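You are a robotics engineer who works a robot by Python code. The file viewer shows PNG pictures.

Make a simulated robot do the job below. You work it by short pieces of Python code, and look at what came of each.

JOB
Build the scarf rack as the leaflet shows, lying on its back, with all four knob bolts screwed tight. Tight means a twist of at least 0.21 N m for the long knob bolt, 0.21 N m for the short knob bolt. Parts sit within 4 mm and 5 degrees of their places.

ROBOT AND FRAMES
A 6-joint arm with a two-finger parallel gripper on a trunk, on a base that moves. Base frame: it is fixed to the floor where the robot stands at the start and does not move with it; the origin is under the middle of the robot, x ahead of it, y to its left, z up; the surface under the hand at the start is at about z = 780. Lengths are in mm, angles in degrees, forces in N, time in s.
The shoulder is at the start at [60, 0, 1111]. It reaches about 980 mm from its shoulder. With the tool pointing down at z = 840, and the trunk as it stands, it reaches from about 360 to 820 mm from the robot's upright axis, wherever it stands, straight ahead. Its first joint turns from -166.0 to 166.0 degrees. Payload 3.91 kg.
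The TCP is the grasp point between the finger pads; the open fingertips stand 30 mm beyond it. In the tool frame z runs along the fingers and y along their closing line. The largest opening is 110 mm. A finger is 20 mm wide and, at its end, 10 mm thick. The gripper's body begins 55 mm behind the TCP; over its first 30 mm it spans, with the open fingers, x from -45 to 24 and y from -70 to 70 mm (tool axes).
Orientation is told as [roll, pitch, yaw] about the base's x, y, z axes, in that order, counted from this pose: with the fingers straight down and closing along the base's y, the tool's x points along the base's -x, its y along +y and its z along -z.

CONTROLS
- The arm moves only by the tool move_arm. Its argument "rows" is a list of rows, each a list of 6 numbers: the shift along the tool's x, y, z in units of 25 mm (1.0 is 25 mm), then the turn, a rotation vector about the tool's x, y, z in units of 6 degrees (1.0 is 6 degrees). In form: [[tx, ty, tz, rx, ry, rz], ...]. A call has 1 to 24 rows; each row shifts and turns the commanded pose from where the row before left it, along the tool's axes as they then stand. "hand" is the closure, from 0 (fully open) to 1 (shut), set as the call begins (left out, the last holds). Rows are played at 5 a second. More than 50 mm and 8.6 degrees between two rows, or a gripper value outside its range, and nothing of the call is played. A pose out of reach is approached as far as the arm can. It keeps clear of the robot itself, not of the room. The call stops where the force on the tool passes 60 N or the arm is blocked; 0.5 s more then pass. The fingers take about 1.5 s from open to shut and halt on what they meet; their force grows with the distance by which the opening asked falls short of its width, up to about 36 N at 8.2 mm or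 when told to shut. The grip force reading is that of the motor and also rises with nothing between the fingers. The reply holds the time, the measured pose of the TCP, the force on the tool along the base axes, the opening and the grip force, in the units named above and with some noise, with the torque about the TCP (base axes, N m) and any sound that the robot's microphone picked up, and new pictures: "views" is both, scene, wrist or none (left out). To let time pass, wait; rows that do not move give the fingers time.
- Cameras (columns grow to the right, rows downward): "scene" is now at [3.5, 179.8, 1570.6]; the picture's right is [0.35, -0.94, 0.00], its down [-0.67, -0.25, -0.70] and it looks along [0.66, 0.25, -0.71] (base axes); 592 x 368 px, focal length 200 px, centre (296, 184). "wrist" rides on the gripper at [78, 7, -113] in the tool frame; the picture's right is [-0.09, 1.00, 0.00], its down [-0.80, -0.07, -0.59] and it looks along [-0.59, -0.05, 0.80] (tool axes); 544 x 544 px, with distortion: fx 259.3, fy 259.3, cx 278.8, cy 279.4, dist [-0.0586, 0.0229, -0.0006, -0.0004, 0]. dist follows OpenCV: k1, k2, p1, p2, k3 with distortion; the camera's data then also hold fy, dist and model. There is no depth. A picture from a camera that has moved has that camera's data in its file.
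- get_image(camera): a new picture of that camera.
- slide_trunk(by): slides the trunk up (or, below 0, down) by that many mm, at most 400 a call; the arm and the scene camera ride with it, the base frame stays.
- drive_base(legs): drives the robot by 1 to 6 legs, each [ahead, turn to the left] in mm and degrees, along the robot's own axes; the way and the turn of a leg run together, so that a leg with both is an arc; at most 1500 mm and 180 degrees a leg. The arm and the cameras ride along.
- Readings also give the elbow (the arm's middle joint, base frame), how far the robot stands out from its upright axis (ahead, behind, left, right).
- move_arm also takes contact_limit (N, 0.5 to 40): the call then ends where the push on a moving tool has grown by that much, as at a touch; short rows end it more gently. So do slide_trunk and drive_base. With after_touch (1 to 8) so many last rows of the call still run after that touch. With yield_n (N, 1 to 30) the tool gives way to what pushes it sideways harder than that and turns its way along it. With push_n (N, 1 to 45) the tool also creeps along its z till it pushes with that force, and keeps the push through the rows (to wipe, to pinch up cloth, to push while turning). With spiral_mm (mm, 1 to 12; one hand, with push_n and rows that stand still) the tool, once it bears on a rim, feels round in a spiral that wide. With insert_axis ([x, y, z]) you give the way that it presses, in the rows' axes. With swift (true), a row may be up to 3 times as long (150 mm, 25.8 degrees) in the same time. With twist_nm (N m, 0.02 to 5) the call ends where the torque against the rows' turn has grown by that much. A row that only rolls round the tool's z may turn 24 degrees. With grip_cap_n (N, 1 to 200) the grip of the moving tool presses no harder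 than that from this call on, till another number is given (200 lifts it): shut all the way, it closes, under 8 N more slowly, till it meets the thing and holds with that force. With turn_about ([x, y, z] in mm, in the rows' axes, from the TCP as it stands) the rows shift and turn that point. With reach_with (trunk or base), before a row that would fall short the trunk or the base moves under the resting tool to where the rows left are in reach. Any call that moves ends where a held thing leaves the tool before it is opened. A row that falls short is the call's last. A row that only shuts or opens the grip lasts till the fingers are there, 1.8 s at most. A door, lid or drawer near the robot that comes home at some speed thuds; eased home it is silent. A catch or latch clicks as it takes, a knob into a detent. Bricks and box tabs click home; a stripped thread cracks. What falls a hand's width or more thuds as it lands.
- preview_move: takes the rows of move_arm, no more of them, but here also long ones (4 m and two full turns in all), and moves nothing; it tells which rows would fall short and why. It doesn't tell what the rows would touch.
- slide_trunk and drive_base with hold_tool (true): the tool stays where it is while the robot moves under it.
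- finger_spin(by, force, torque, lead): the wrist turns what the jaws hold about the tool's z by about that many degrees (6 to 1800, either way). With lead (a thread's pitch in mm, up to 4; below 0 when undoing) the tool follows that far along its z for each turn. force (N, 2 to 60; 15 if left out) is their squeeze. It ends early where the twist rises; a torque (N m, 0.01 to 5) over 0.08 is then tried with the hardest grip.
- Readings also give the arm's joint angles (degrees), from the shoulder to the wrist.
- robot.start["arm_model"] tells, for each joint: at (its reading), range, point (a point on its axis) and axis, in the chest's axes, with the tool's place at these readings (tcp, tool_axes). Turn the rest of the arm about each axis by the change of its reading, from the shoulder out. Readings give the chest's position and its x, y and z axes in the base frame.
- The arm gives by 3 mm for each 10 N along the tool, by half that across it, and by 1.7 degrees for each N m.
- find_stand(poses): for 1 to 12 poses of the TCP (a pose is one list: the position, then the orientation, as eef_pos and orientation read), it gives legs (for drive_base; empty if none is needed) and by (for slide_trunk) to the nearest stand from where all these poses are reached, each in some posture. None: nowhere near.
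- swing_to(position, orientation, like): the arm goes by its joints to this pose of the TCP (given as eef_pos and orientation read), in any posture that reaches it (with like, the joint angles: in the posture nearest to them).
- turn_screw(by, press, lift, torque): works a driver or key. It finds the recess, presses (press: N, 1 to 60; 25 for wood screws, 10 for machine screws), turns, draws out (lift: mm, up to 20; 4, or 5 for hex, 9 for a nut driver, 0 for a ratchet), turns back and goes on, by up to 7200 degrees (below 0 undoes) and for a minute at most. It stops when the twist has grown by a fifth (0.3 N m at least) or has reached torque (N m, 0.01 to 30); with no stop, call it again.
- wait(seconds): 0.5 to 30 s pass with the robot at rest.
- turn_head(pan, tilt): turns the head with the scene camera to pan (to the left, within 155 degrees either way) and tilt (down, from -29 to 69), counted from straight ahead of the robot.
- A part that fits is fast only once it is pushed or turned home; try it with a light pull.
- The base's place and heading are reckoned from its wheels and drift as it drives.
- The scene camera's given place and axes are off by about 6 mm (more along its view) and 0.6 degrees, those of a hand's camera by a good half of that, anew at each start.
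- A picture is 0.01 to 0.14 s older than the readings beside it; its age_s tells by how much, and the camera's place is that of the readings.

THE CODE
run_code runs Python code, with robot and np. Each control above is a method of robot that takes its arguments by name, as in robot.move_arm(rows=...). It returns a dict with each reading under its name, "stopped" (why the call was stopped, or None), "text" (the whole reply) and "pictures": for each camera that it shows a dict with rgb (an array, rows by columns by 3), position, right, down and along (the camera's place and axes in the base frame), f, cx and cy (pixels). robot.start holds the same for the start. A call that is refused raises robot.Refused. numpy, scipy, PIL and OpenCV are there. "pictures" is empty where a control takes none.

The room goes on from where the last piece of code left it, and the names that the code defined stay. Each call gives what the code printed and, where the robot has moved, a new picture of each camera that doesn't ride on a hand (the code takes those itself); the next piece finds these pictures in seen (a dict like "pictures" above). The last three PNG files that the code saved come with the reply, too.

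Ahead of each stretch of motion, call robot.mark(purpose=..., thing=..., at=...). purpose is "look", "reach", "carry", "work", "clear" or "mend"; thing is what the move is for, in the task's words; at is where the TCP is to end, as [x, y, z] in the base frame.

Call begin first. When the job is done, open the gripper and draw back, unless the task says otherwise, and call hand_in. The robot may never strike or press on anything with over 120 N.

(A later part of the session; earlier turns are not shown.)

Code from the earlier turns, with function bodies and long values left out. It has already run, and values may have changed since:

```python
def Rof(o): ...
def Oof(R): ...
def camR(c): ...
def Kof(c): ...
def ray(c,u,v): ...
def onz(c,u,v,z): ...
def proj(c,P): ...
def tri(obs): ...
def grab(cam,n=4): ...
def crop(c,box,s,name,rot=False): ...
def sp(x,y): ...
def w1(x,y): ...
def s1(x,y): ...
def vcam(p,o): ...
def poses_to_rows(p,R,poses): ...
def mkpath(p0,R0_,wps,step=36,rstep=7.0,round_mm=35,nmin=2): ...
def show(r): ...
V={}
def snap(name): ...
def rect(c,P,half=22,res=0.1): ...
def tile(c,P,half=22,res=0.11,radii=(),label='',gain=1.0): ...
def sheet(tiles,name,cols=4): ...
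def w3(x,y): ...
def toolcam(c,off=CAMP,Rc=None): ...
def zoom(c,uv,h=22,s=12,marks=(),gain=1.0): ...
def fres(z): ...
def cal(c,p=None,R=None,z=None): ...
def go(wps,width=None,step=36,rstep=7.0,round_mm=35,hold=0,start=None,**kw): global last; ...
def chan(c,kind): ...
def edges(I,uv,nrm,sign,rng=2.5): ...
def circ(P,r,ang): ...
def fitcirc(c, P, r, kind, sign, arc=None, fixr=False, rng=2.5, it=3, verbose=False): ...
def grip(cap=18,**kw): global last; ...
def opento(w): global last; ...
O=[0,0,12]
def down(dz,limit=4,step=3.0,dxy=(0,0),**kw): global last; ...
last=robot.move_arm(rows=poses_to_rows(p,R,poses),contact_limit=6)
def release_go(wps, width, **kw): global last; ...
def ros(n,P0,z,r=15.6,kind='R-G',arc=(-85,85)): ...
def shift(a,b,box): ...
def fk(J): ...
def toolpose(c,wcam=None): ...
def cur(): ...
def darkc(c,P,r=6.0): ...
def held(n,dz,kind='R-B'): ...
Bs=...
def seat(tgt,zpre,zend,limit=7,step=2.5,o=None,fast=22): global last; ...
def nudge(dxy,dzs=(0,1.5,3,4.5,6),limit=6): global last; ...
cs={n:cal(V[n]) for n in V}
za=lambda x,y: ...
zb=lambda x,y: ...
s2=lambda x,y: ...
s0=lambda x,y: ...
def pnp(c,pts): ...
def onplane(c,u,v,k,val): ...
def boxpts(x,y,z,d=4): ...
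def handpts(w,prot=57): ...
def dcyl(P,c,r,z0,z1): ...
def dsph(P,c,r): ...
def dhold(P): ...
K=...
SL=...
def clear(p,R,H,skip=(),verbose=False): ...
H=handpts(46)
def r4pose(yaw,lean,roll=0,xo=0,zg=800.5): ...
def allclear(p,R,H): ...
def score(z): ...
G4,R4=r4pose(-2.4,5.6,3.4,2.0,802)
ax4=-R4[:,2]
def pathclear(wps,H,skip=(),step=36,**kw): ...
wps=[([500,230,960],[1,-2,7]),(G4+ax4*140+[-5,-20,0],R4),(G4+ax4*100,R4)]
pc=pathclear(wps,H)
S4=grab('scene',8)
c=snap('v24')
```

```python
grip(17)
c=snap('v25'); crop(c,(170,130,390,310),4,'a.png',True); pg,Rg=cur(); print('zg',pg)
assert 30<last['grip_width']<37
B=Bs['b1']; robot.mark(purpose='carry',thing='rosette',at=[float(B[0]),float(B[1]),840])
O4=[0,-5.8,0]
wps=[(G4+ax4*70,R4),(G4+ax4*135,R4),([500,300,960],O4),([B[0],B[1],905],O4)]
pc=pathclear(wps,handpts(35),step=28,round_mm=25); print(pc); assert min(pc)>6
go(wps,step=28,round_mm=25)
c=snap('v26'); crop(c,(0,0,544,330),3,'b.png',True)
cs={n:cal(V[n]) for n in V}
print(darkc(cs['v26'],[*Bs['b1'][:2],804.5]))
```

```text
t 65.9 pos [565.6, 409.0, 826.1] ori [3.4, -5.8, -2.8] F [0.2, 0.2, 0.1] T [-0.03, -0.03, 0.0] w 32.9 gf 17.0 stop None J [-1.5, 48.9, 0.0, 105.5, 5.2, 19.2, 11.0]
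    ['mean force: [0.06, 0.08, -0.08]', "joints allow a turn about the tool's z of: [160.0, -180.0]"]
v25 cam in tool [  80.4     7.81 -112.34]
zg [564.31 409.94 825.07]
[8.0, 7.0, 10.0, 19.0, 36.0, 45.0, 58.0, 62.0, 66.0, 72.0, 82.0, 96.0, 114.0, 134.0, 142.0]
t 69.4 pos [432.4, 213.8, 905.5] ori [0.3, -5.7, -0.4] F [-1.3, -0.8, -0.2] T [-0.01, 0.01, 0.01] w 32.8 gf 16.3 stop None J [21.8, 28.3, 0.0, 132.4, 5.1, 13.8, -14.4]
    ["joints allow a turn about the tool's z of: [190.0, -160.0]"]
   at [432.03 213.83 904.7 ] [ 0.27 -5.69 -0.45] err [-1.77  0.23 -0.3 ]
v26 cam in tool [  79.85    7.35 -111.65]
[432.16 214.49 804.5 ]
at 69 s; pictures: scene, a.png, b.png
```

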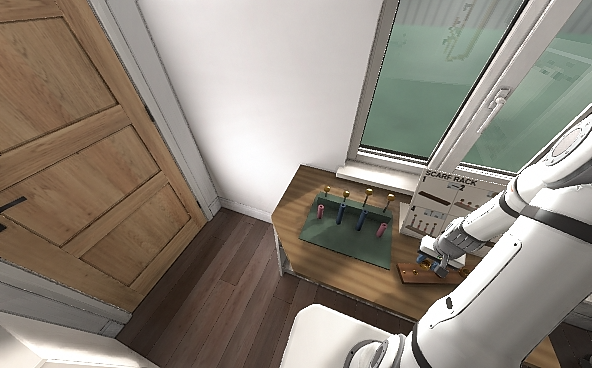

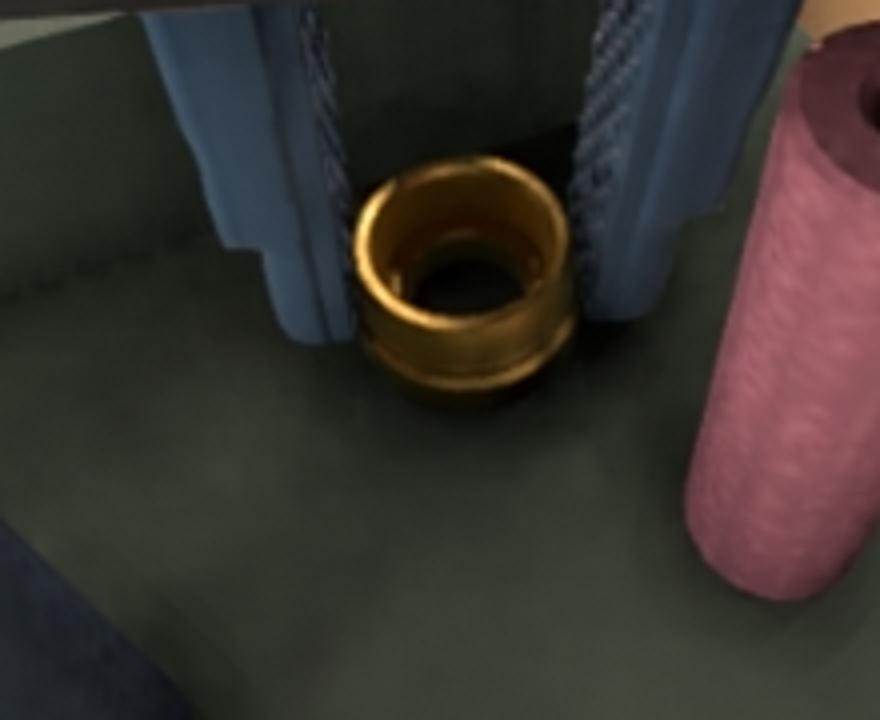

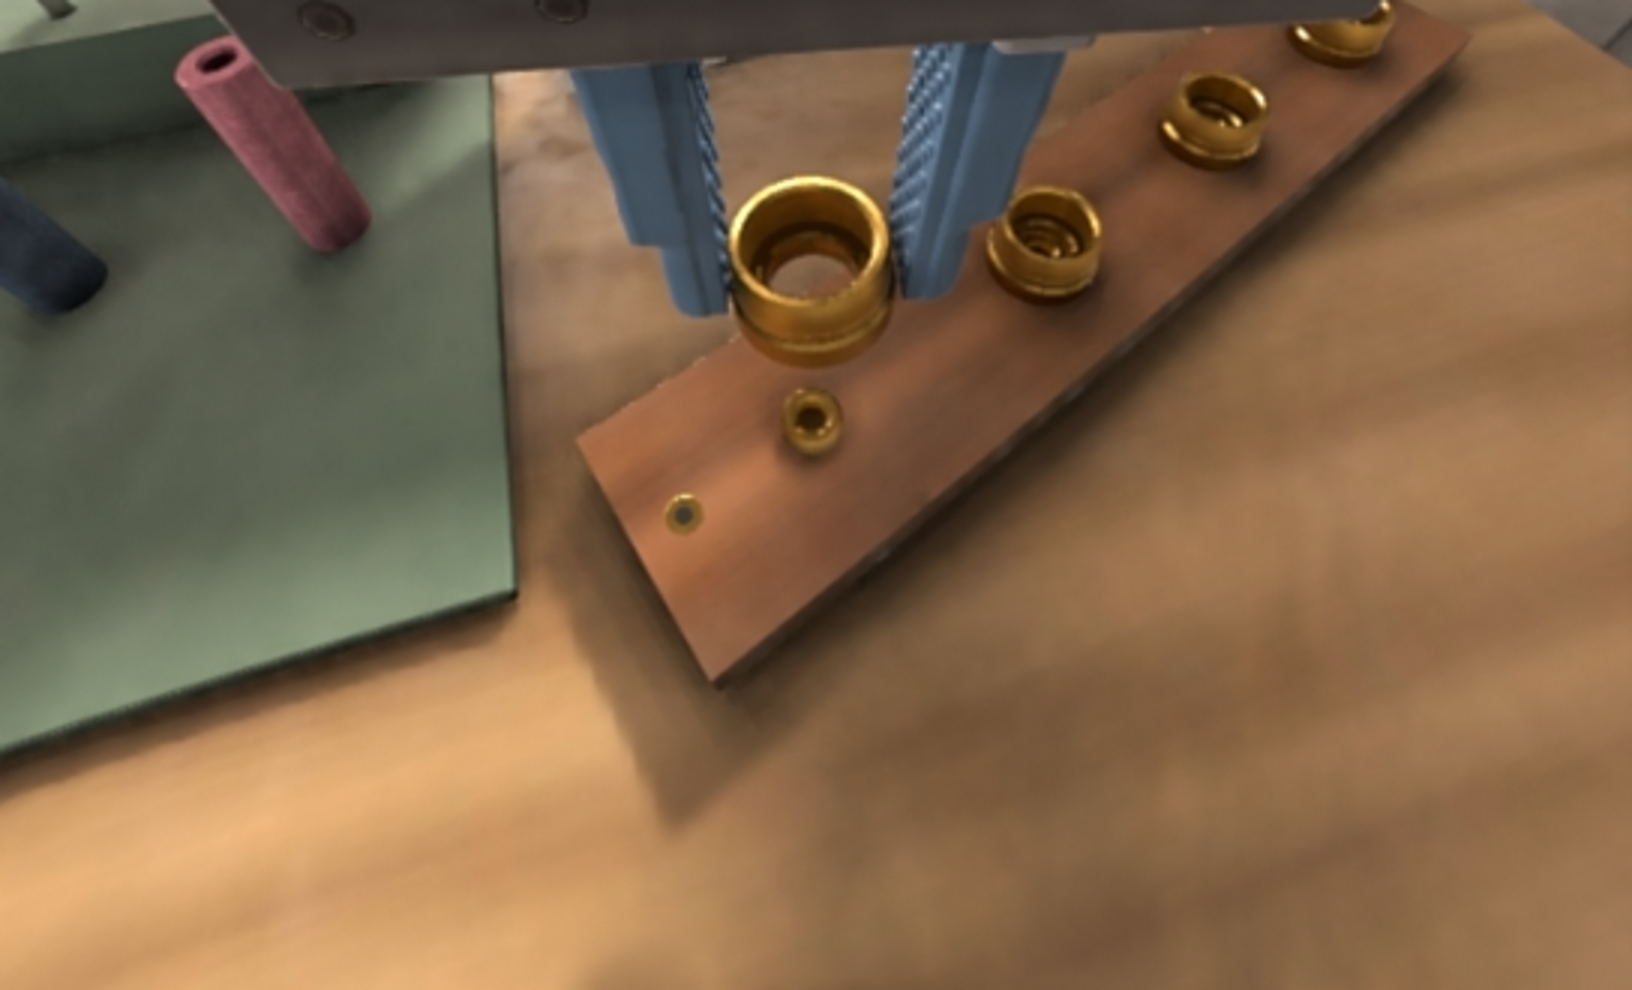

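```python
T=[]
for n,dz in (('v12',14.4),('v19',15.7),('v26',18.7)):
    p,R=toolpose(V[n]); o,sd=held(n,dz)
    F_=fitcirc(cs[n],p+[o[0],o[1],-dz-19.5],16.7,'G-B',-1,(110,250),fixr=True,rng=3)
    print(n,o,sd,F_[0]-p,F_[2]); T.append(tile(cs[n],p+[o[0],o[1],-dz-22.5],24,0.09,(17,9.7),n,1.4))
sheet(T,'a.png',3)
```

```text
v12 [ -0.59  -0.   -14.4 ] 0.1 [  1.04  -0.5  -33.9 ] 0.2267600852620131
v19 [  2.36   0.63 -15.7 ] 0.09 [  4.05   0.22 -35.2 ] 0.24366602865408502
v26 [  1.67   0.69 -18.7 ] 0.14 [  0.6    0.53 -38.2 ] 0.2469146479399929
at 69 s; pictures: a.png
```

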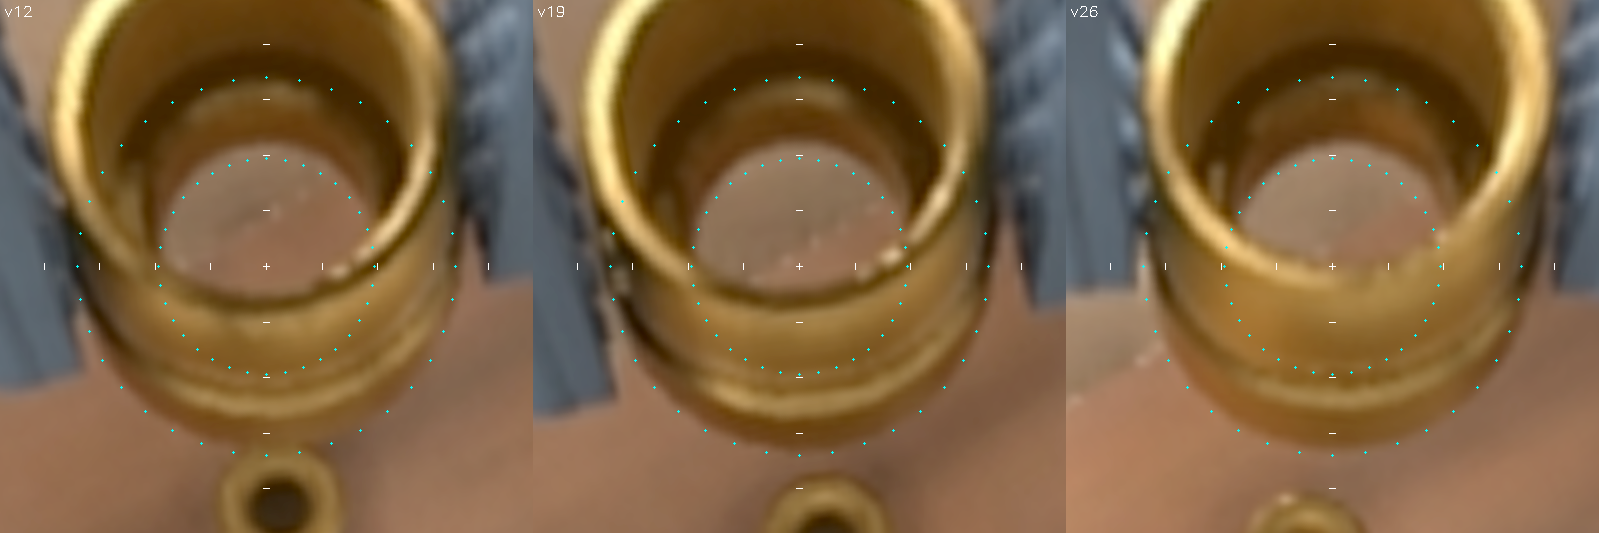

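```python
seat([431.8,214.4],851,832,limit=6,o=O4)
c=snap('v27')
sheet([zoom(V[n],(272,240),h=38,s=9,gain=1.7)[::-1,::-1] for n in ('v26','v27')],'a.png',2)
```

```text
t 70.7 pos [433.1, 215.0, 852.0] ori [-0.2, -6.1, 0.2] F [0.0, -0.5, -1.0] T [-0.02, 0.0, 0.0] w 33.0 gf 16.0 stop None J [21.6, 36.5, 0.0, 131.9, 8.4, 5.7, -18.2]
    ["joints allow a turn about the tool's z of: [190.0, -160.0]"]
   at [432.68 214.34 851.52] [-0.22 -5.93  0.19] err [ 1.28 -0.06  0.52]
   corr [-0.88  0.06]
t 72.7 pos [433.9, 214.2, 838.1] ori [-0.2, -6.1, 0.2] F [0.0, -0.6, 0.6] T [0.03, -0.03, -0.01] w 33.0 gf 16.0 stop stopped in row 7: the force on the tool changed by as much as was asked; the commanded pose now lies on the row's line, as far along as the tool got J [21.6, 38.6, 0.0, 131.5, 12.5, 4.0, -22.2]
    ["joints allow a turn about the tool's z of: [200.0, -160.0]", "stopped in row 7: the force on the tool changed by as much as was asked; the commanded pose now lies on the row's line, as far along as the tool got"]
   at [433.25 214.25 838.32] [-0.17 -5.96  0.11]
v27 cam in tool [  78.51    8.02 -113.92]
at 73 s; pictures: scene, a.png
```

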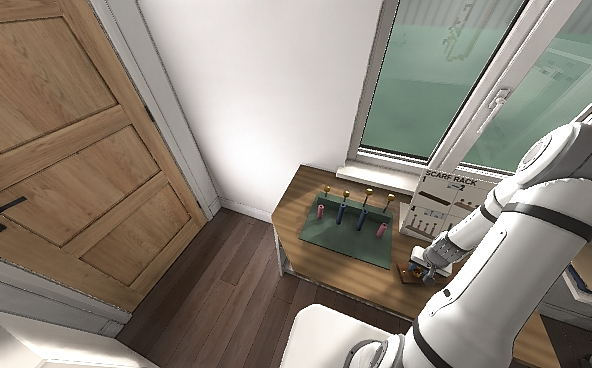

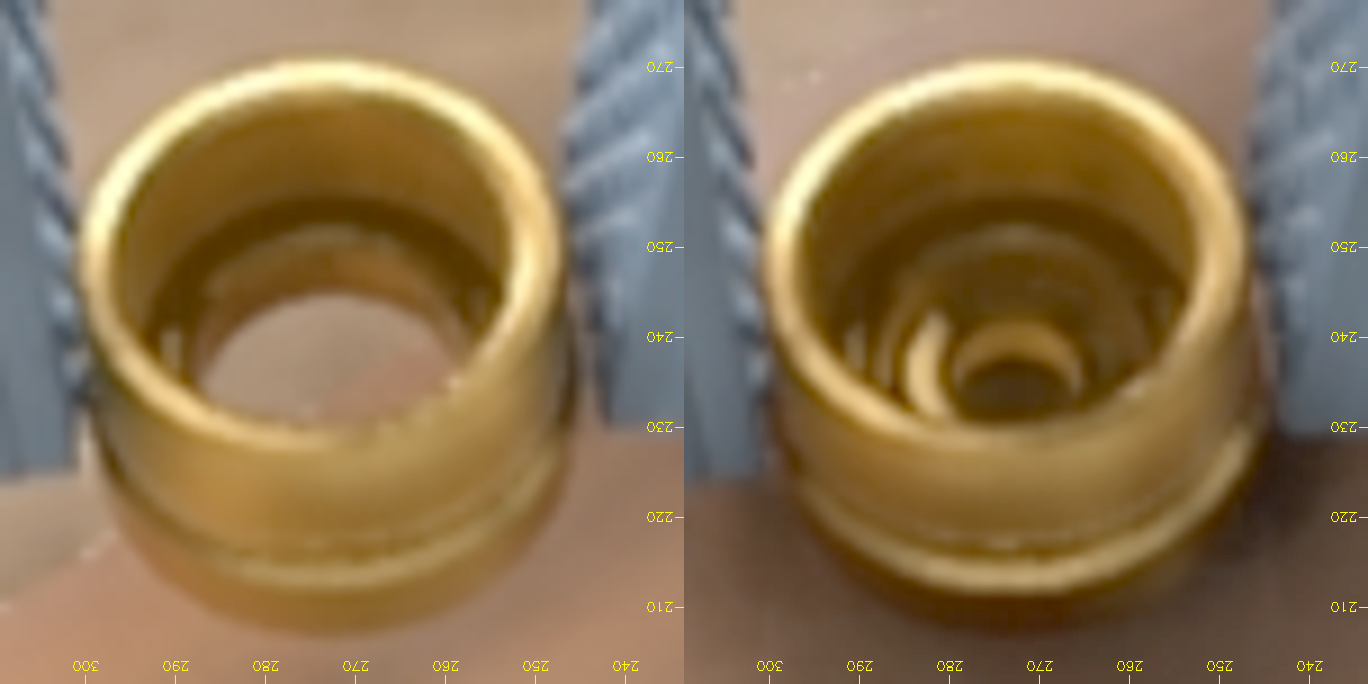

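```python
p,R=cur()
robot.mark(purpose='clear',thing='rosette',at=[float(p[0])-3,float(p[1]),872])
release_go([([p[0]-3,p[1],872],O4)],46,step=25)
c=snap('v28'); crop(c,(0,0,544,330),3,'a.png',True)
P=SL['p2']; robot.mark(purpose='reach',thing='short sleeve',at=[float(P[0]),float(P[1]),862])
wps=[([470,280,945],[0,-2,8]),([P[0],P[1],930],O)]
pc=pathclear(wps,H); print(pc); assert min(pc)>20
go(wps,step=36)
c=snap('v29'); crop(c,(0,0,544,330),3,'b.png',True)
cs={n:cal(V[n]) for n in V}
def top(n,P,kind,sg=-1):
    Q,rr,sd,ok=fitcirc(cs[n],P,11.3,kind,sg,(-80,80),rng=4); return Q,round(rr,2),round(sd,2)
print(top('v29',SL['p2'],'R-G'),top('v22',SL['p2'],'R-G'),top('v23',SL['p2'],'R-G'))
print(fitcirc(cs['v29'],[*P[:2],785],11.5,'R-G',-1,(100,260),rng=3))
```

```text
t 74.2 pos [429.1, 214.7, 871.2] ori [-0.2, -6.1, 0.1] F [-0.5, 0.3, -0.1] T [-0.03, 0.0, 0.0] w 45.6 gf 0.1 stop None J [21.6, 33.1, 0.0, 133.0, 6.3, 8.0, -16.1]
    ["joints allow a turn about the tool's z of: [190.0, -160.0]"]
   at [428.74 214.72 871.37] [-0.16 -5.94  0.14] err [-1.52  0.47 -0.63]
v28 cam in tool [  78.39    7.26 -113.3 ]
[122.0, 109.0, 92.0, 75.0, 55.0, 40.0, 35.0, 35.0]
t 76.3 pos [528.4, 376.2, 930.7] ori [0.0, 0.2, 12.2] F [-0.1, 0.7, -0.2] T [-0.02, -0.03, -0.02] w 45.6 gf 0.1 stop None J [0.6, 34.9, 0.0, 110.3, 0.1, 35.1, -1.0]
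    ["joints allow a turn about the tool's z of: [170.0, -170.0]"]
   at [528.45 376.72 930.42] [ 0.06  0.33 12.19] err [0.95 0.52 0.42]
v29 cam in tool [  77.16    7.9  -113.13]
(array([526.34, 376.26, 867.  ]), np.float64(11.67), np.float64(0.15)) (array([526.8, 376.8, 867. ]), np.float64(11.48), np.float64(0.11)) (array([526.75, 376.79, 867.  ]), np.float64(11.37), np.float64(0.11))
(array([527.63, 376.19, 785.  ]), np.float64(11.596856889269313), np.float64(0.13252772014804692), np.float64(1.0))
at 76 s; pictures: scene, a.png, b.png
```

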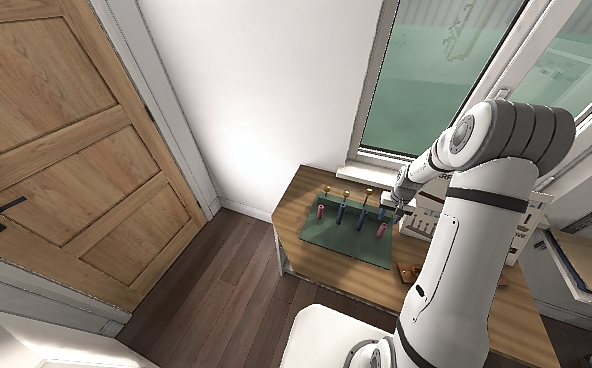

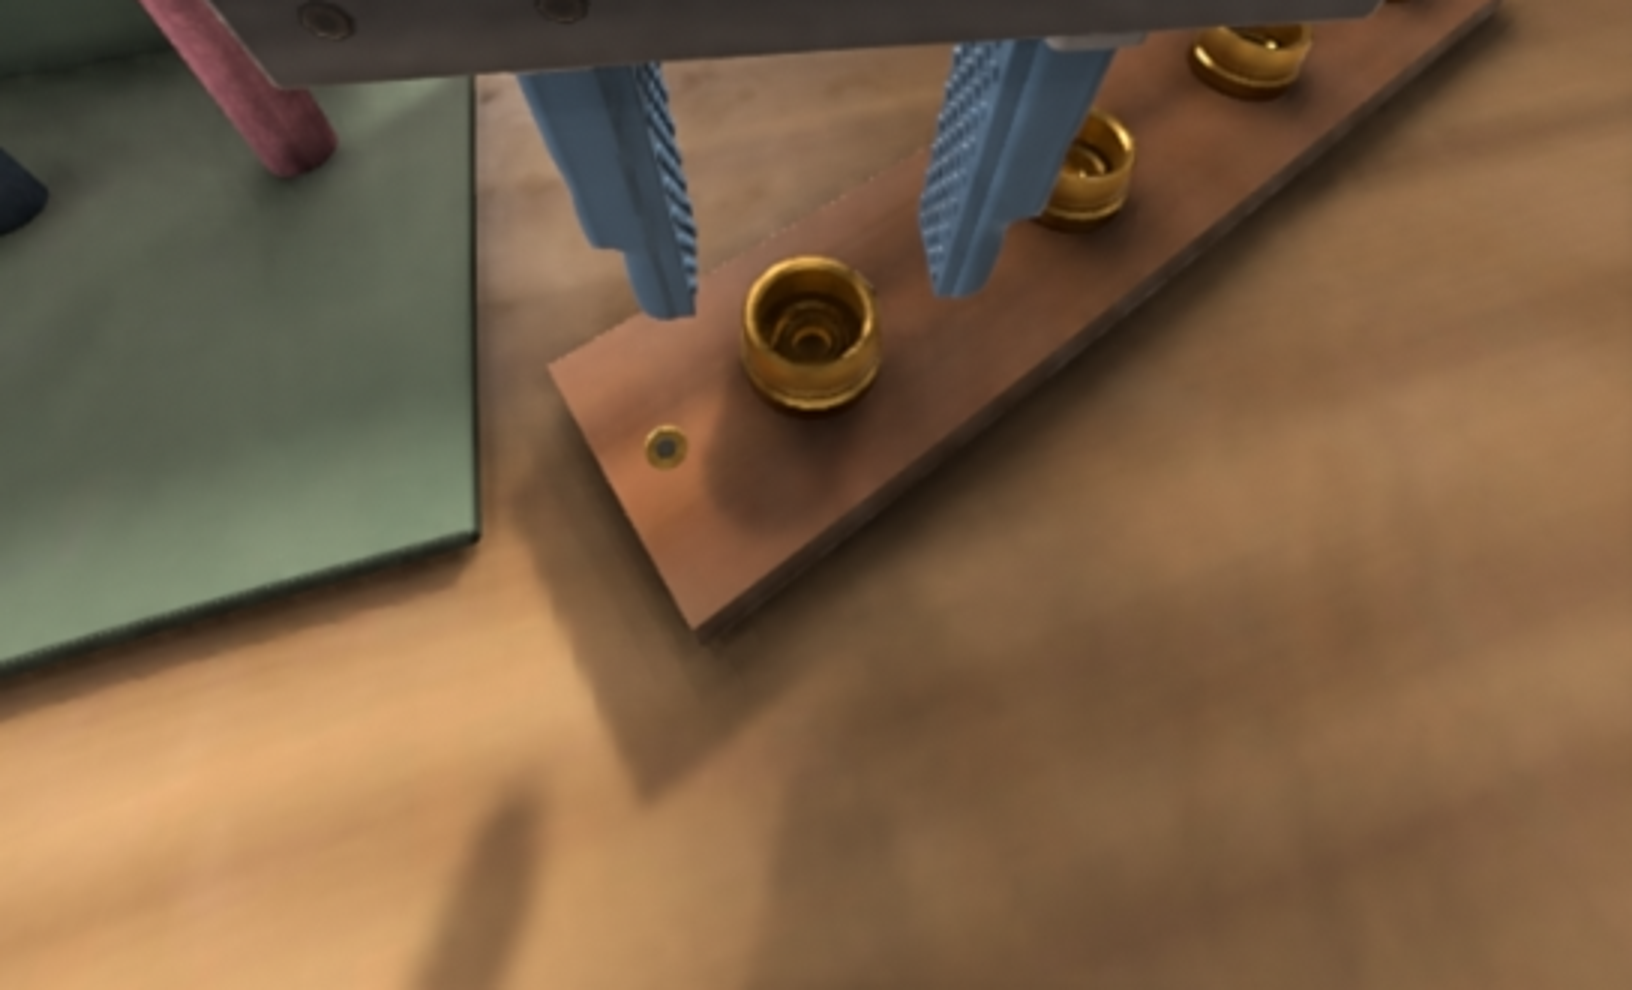

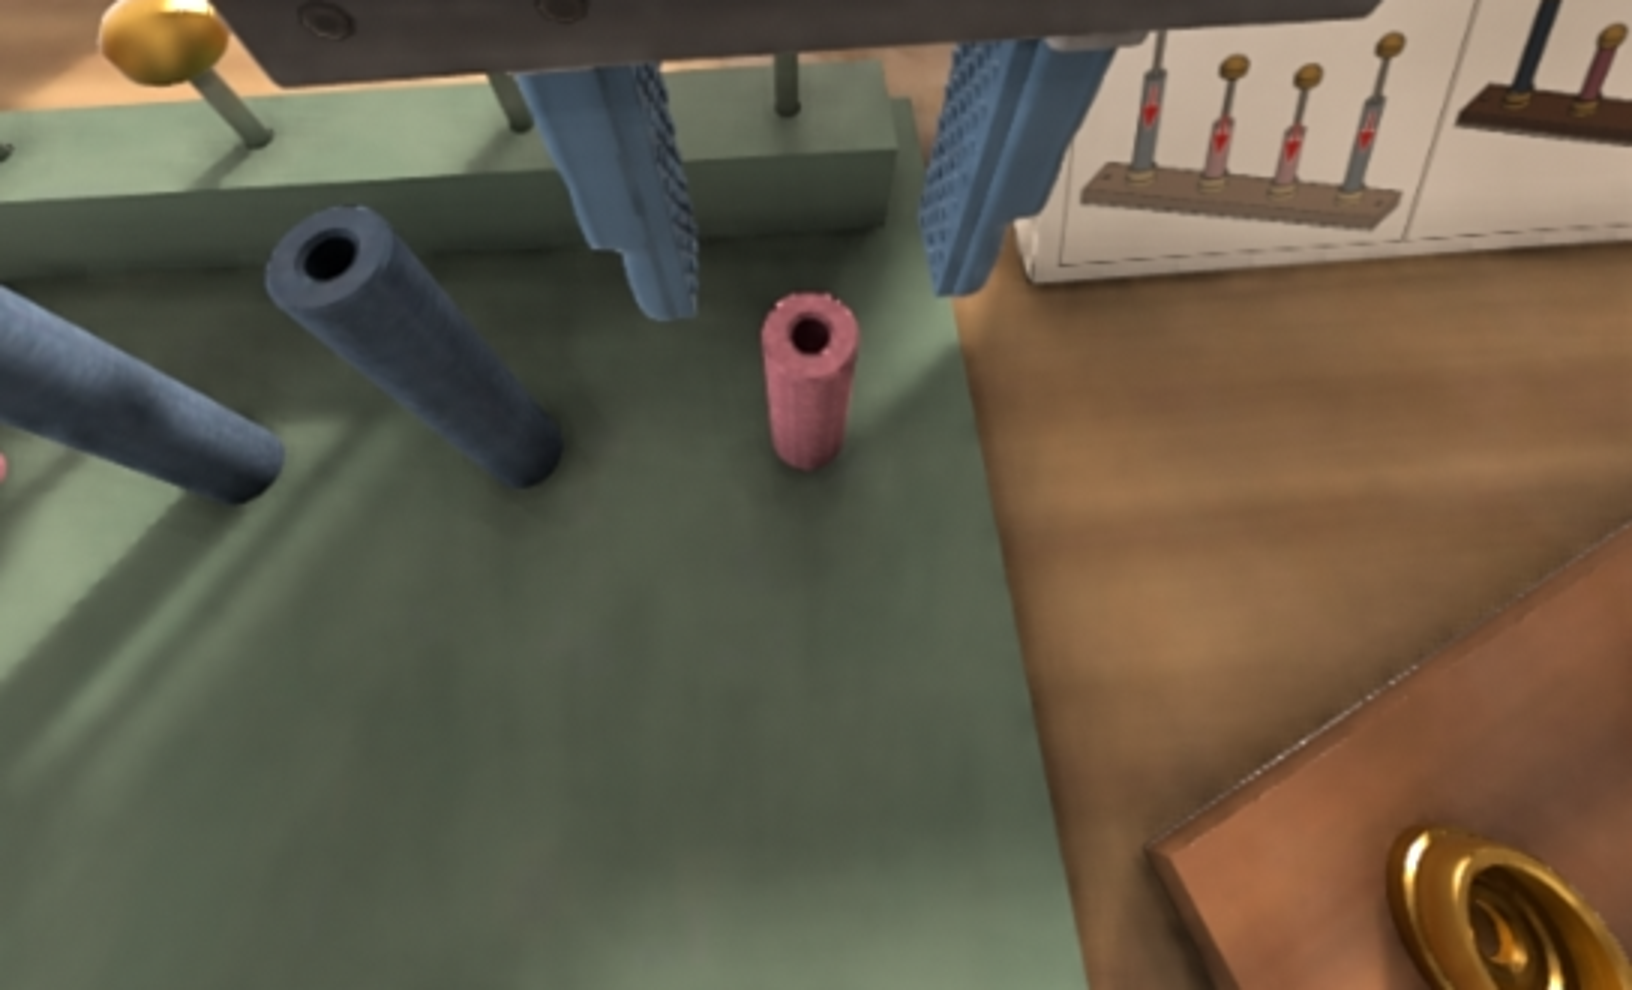

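```python
go([([526.8,376.3,862],O)],step=20)
c=snap('v30'); cs['v30']=cal(c); p,R=cur()
Q=fitcirc(cs['v30'],[527,376.3,785],11.5,'R-G',-1,(100,260),rng=3); print(Q,top('v30',SL['p2'],'R-G'))
off=R.T@(Q[0]-p); print('base in tool',off)
assert abs(off[1])<2.2 and abs(off[0])<4
grip(18)
c=snap('v31'); crop(c,(170,130,390,330),4,'a.png',True); pg,Rg=cur(); print('zg',pg)
assert 18<last['grip_width']<26
B=Bs['b3']; robot.mark(purpose='carry',thing='short sleeve',at=[float(B[0]),float(B[1]),886])
go([([527,376,925],O),([524,300,955],O),([B[0],B[1],962],O)],step=36)
c=snap('v32'); crop(c,(0,0,544,330),3,'b.png',True)
```

```text
t 77.7 pos [528.4, 376.2, 860.7] ori [0.3, -0.1, 11.8] F [-0.5, -0.8, 0.4] T [0.01, -0.01, 0.01] w 45.6 gf 0.1 stop None J [0.7, 42.7, 0.0, 110.6, 0.6, 26.6, -1.1]
    ["joints allow a turn about the tool's z of: [170.0, -170.0]"]
   at [527.13 376.12 860.76] [ 0.29 -0.12 11.74] err [ 0.33 -0.18 -1.24]
v30 cam in tool [  79.98    7.02 -113.  ]
(array([527.8 , 376.19, 785.  ]), np.float64(11.527596476694667), np.float64(0.14454165937283642), np.float64(1.0)) (array([526.45, 376.38, 867.  ]), np.float64(11.38), np.float64(0.12))
base in tool [-0.52 -0.45 75.76]
t 79.3 pos [528.0, 375.5, 861.6] ori [0.3, -0.1, 11.8] F [0.0, 0.0, -0.1] T [0.0, -0.01, 0.0] w 23.2 gf 17.2 stop None J [0.8, 42.6, 0.0, 110.6, 0.6, 26.7, -1.2]
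    ['mean force: [-0.16, 0.04, -0.07]', "joints allow a turn about the tool's z of: [170.0, -170.0]"]
v31 cam in tool [  78.62    8.17 -113.9 ]
zg [527.27 375.66 861.82]
t 82.3 pos [526.7, 57.9, 962.0] ori [-0.1, -0.3, 12.2] F [-0.2, 0.3, -0.5] T [0.0, 0.01, -0.05] w 23.2 gf 16.7 stop None J [36.2, 35.0, 0.0, 103.3, 0.0, 41.4, -36.6]
    ["joints allow a turn about the tool's z of: [210.0, -130.0]"]
   at [525.51  57.95 961.2 ] [-0.2  -0.19 12.28] err [-0.69 -1.35 -0.8 ]
v32 cam in tool [  79.63    7.84 -112.13]
at 82 s; pictures: scene, a.png, b.png
```

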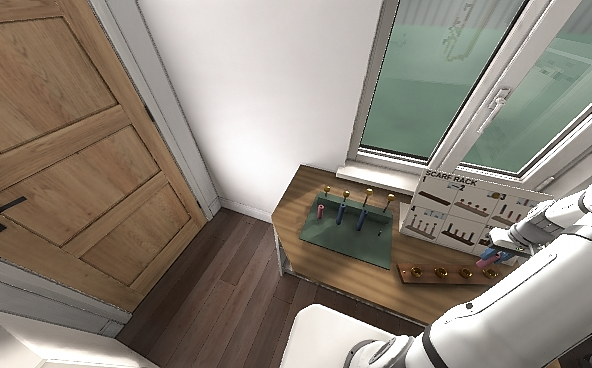

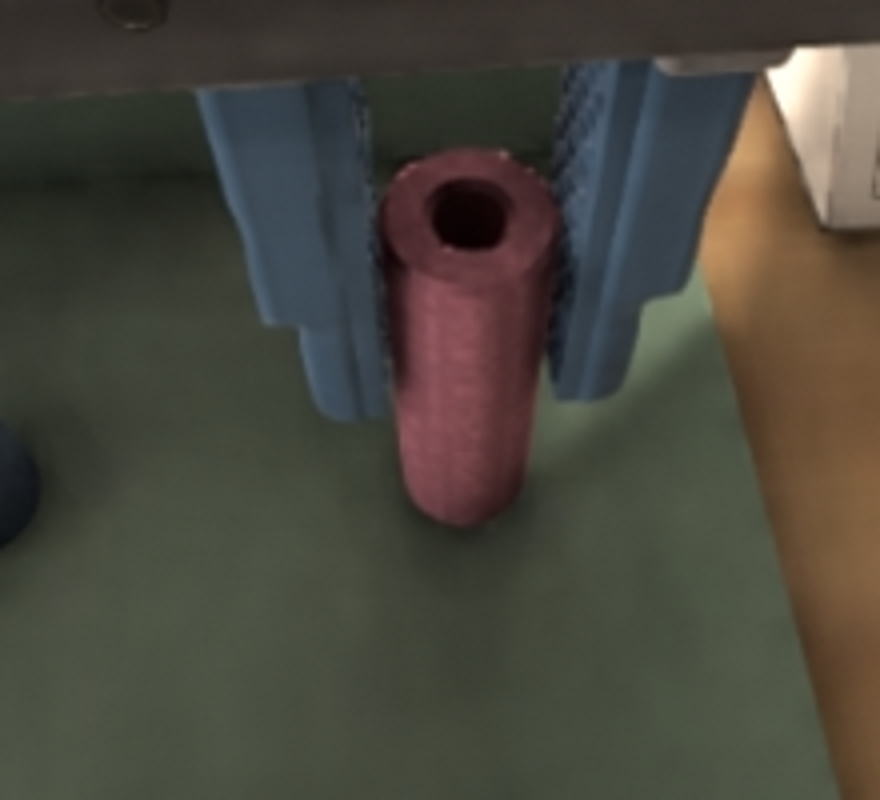

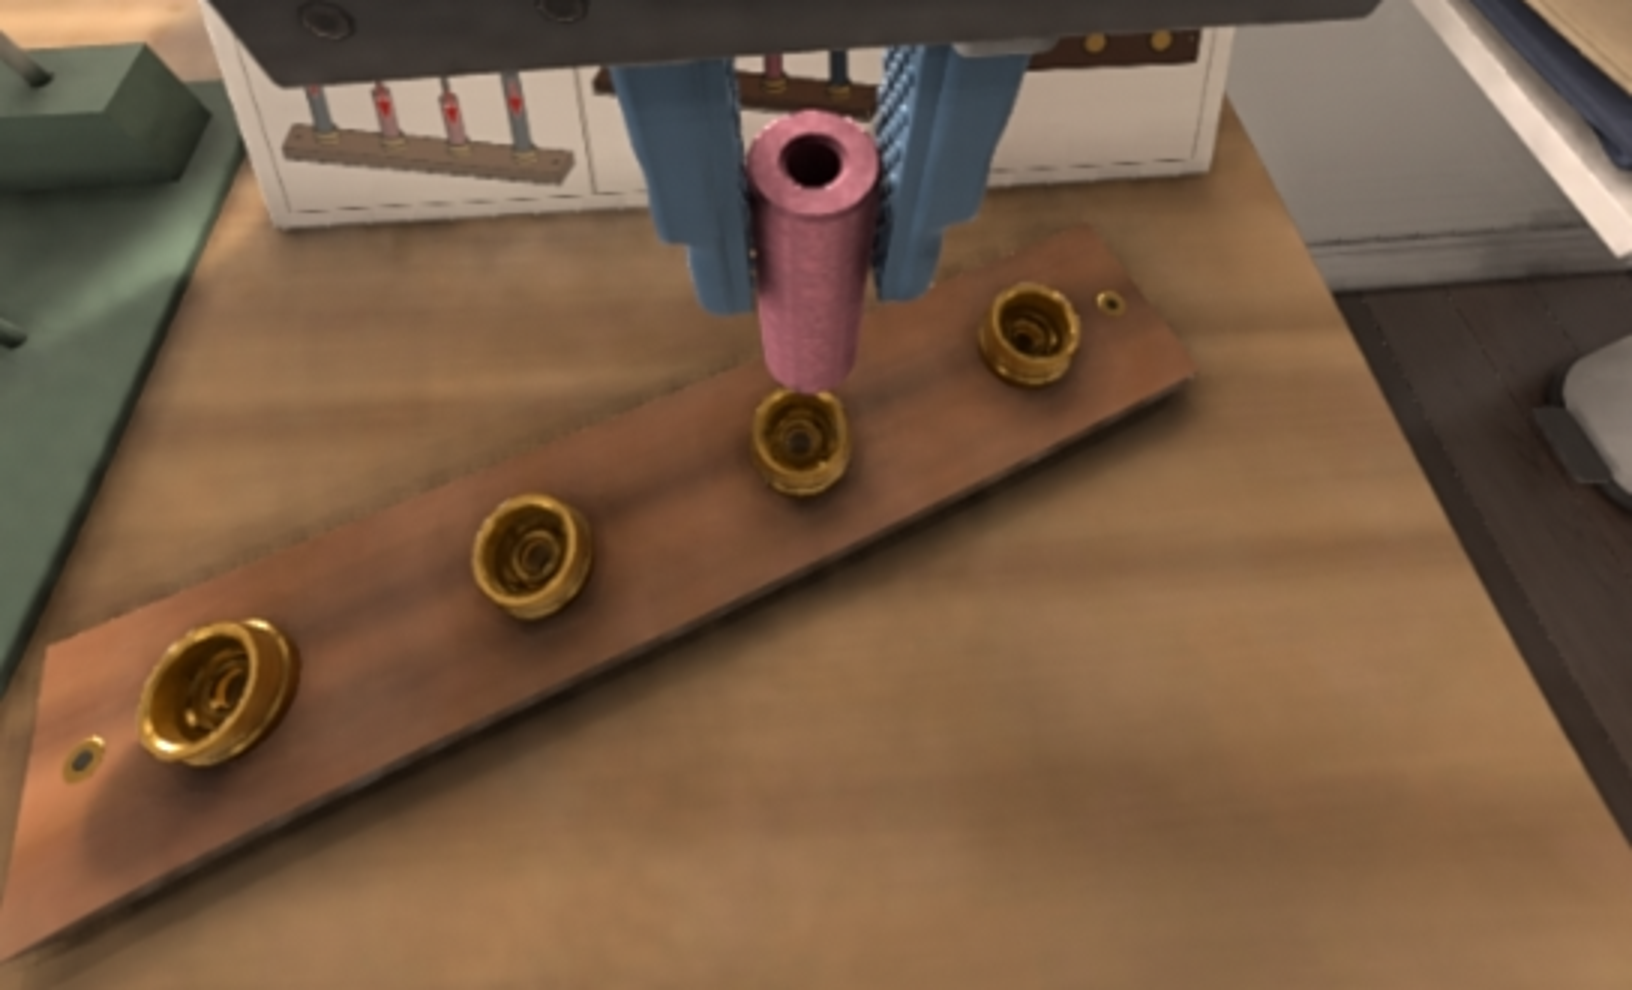

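```python
cs={n:cal(V[n]) for n in V}
def inhand(n,zg,ztop,kind,sg=-1,kindb=None):
    p,R=toolpose(V[n]); 
    t=fitcirc(cs[n],p+R@[0,0,zg-ztop],11.4,kind,sg,(-60,60),fixr=True,rng=4); b=fitcirc(cs[n],p+R@[0,0,zg-785],11.5,kindb or kind,sg,(115,245),fixr=True,rng=4)
    return R.T@(t[0]-p),round(t[2],2),R.T@(b[0]-p),round(b[2],2)
print(inhand('v31',861.5,867,'R-G')); print(inhand('v32',861.5,867,'B',-1,'B'))
p,R=toolpose(V['v32'])
sheet([zoom(V[n],(274,245),h=55,s=6,gain=1.4)[::-1,::-1] for n in ('v31','v32')],'a.png',2)
sheet([tile(cs['v32'],[*Bs[b][:2],822.3],24,0.1,(15.6,12.5),b,1.4) for b in Bs],'b.png',4)
S5=grab('scene',8); crop(S5,(355,205,405,255),16,'c.png')
for z in (805,815,825,835): print(z,onz(cs['v32'],*w3(0,322),z),proj(cs['v32'],[527,376.3,z]))
```

```text
(array([ 0.41,  0.34, -5.5 ]), np.float64(0.2), array([-0.35, -0.2 , 76.5 ]), np.float64(0.14))
(array([ 0.18, -0.16, -5.5 ]), np.float64(0.37), array([-0.28, -0.29, 76.5 ]), np.float64(0.3))
805 [527.1  366.59 805.  ] [[551.21 223.13]]
815 [524.17 354.81 815.  ] [[559.03 226.9 ]]
825 [521.25 343.02 825.  ] [[567.39 230.87]]
835 [518.32 331.24 835.  ] [[576.34 235.08]]
at 82 s; pictures: a.png, b.png, c.png
```

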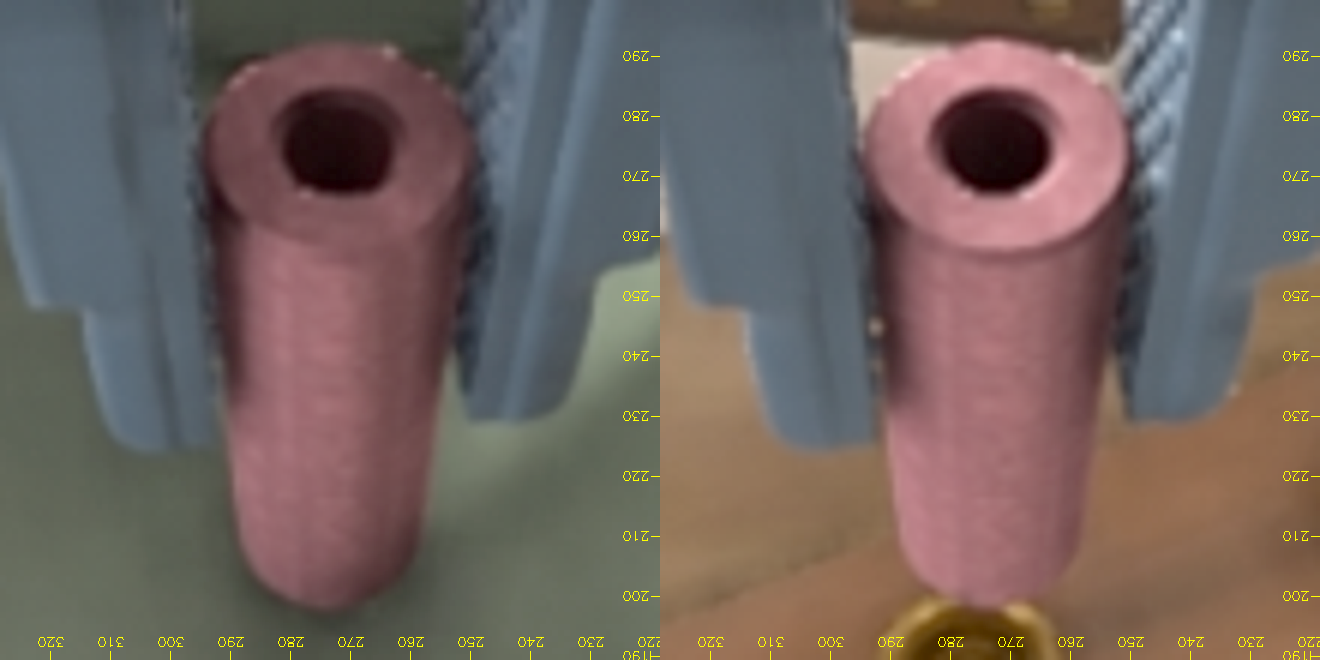

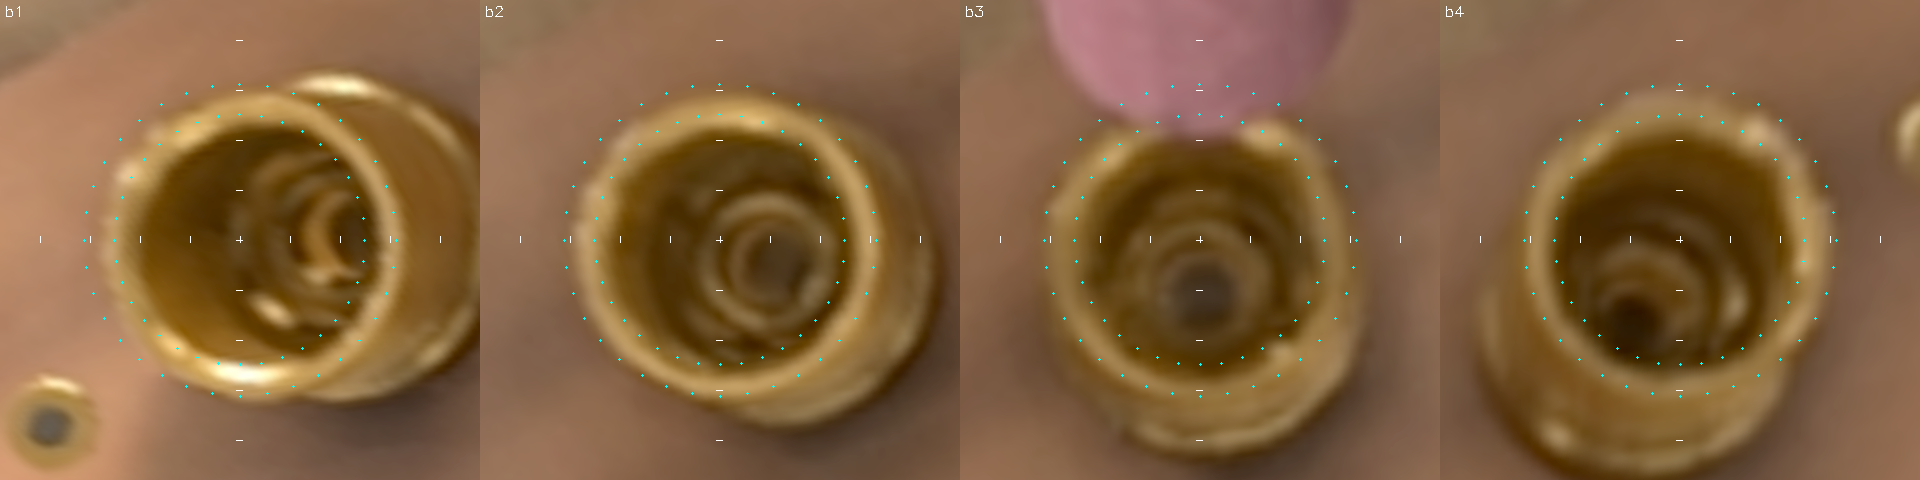

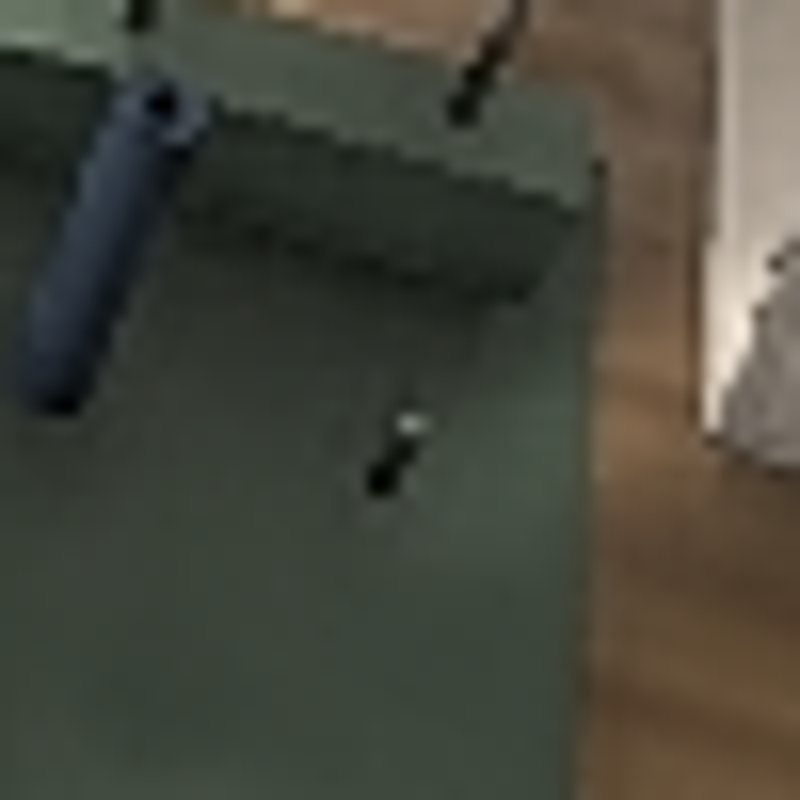

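```python
go([([525.6,59.5,906],O)],step=22)
c=snap('v33'); cs['v33']=cal(c); p,R=cur()
foot=p+R@[-0.3,-0.25,76.5]; print('foot',foot)
sheet([tile(cs['v33'],[*foot[:2],821.5],24,0.08,(15.6,12.7),'rim',1.4),tile(cs['v33'],foot,24,0.08,(11.5,),'foot',1.4)],'a.png',2)
```

```text
t 83.6 pos [526.0, 60.9, 907.3] ori [-0.1, -0.2, 11.7] F [0.6, -0.3, -0.6] T [-0.03, 0.0, -0.02] w 23.2 gf 17.3 stop None J [35.9, 40.5, 0.0, 103.9, 0.0, 35.4, -35.8]
    ["joints allow a turn about the tool's z of: [210.0, -130.0]"]
   at [525.76  60.93 906.81] [-0.09 -0.1  11.8 ] err [0.16 1.43 0.81]
v33 cam in tool [  78.55    7.68 -112.19]
foot [526.25  60.66 830.31]
at 84 s; pictures: scene, a.png
```

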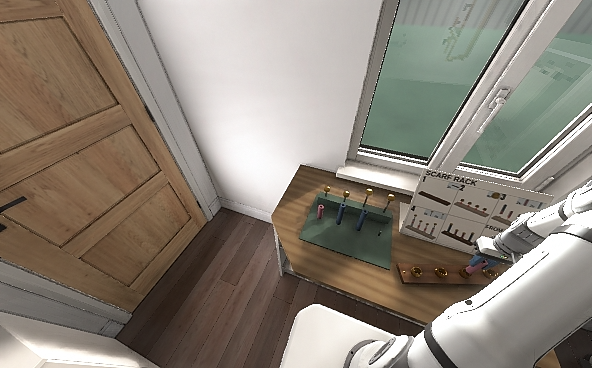

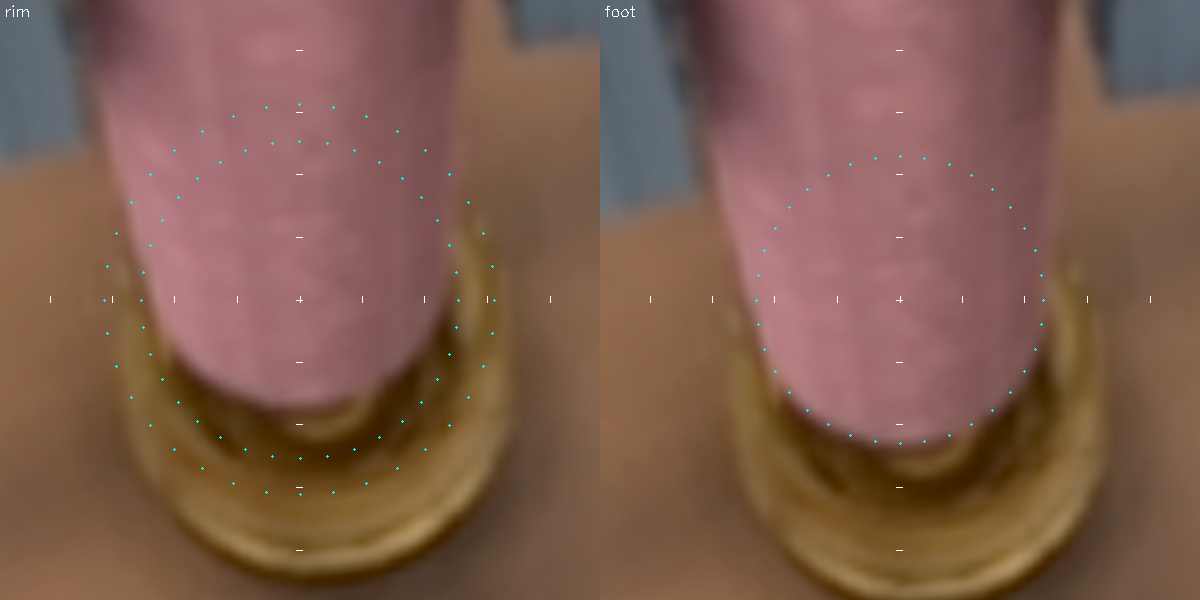

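```python
down(30,5,3,dxy=(-0.2,-0.9))
c=snap('v34'); cs['v34']=cal(c); p,R=cur()
sheet([zoom(V[n],(274,245),h=60,s=6,gain=1.4)[::-1,::-1] for n in ('v33','v34')],'a.png',2)
```

```text
t 86.2 pos [527.1, 60.5, 882.4] ori [-0.1, -0.3, 11.7] F [0.4, -0.3, 1.1] T [0.03, -0.01, 0.0] w 23.2 gf 16.9 stop stopped in row 10: the force on the tool changed by as much as was asked; the commanded pose now lies on the row's line, as far along as the tool got J [36.0, 43.3, 0.0, 103.7, 0.0, 32.8, -35.9]
    ["joints allow a turn about the tool's z of: [210.0, -130.0]", "stopped in row 10: the force on the tool changed by as much as was asked; the commanded pose now lies on the row's line, as far along as the tool got"]
   at [526.29  60.22 881.41] [-0.1  -0.13 11.74]
v34 cam in tool [  78.52    7.92 -111.03]
at 86 s; pictures: scene, a.png
```

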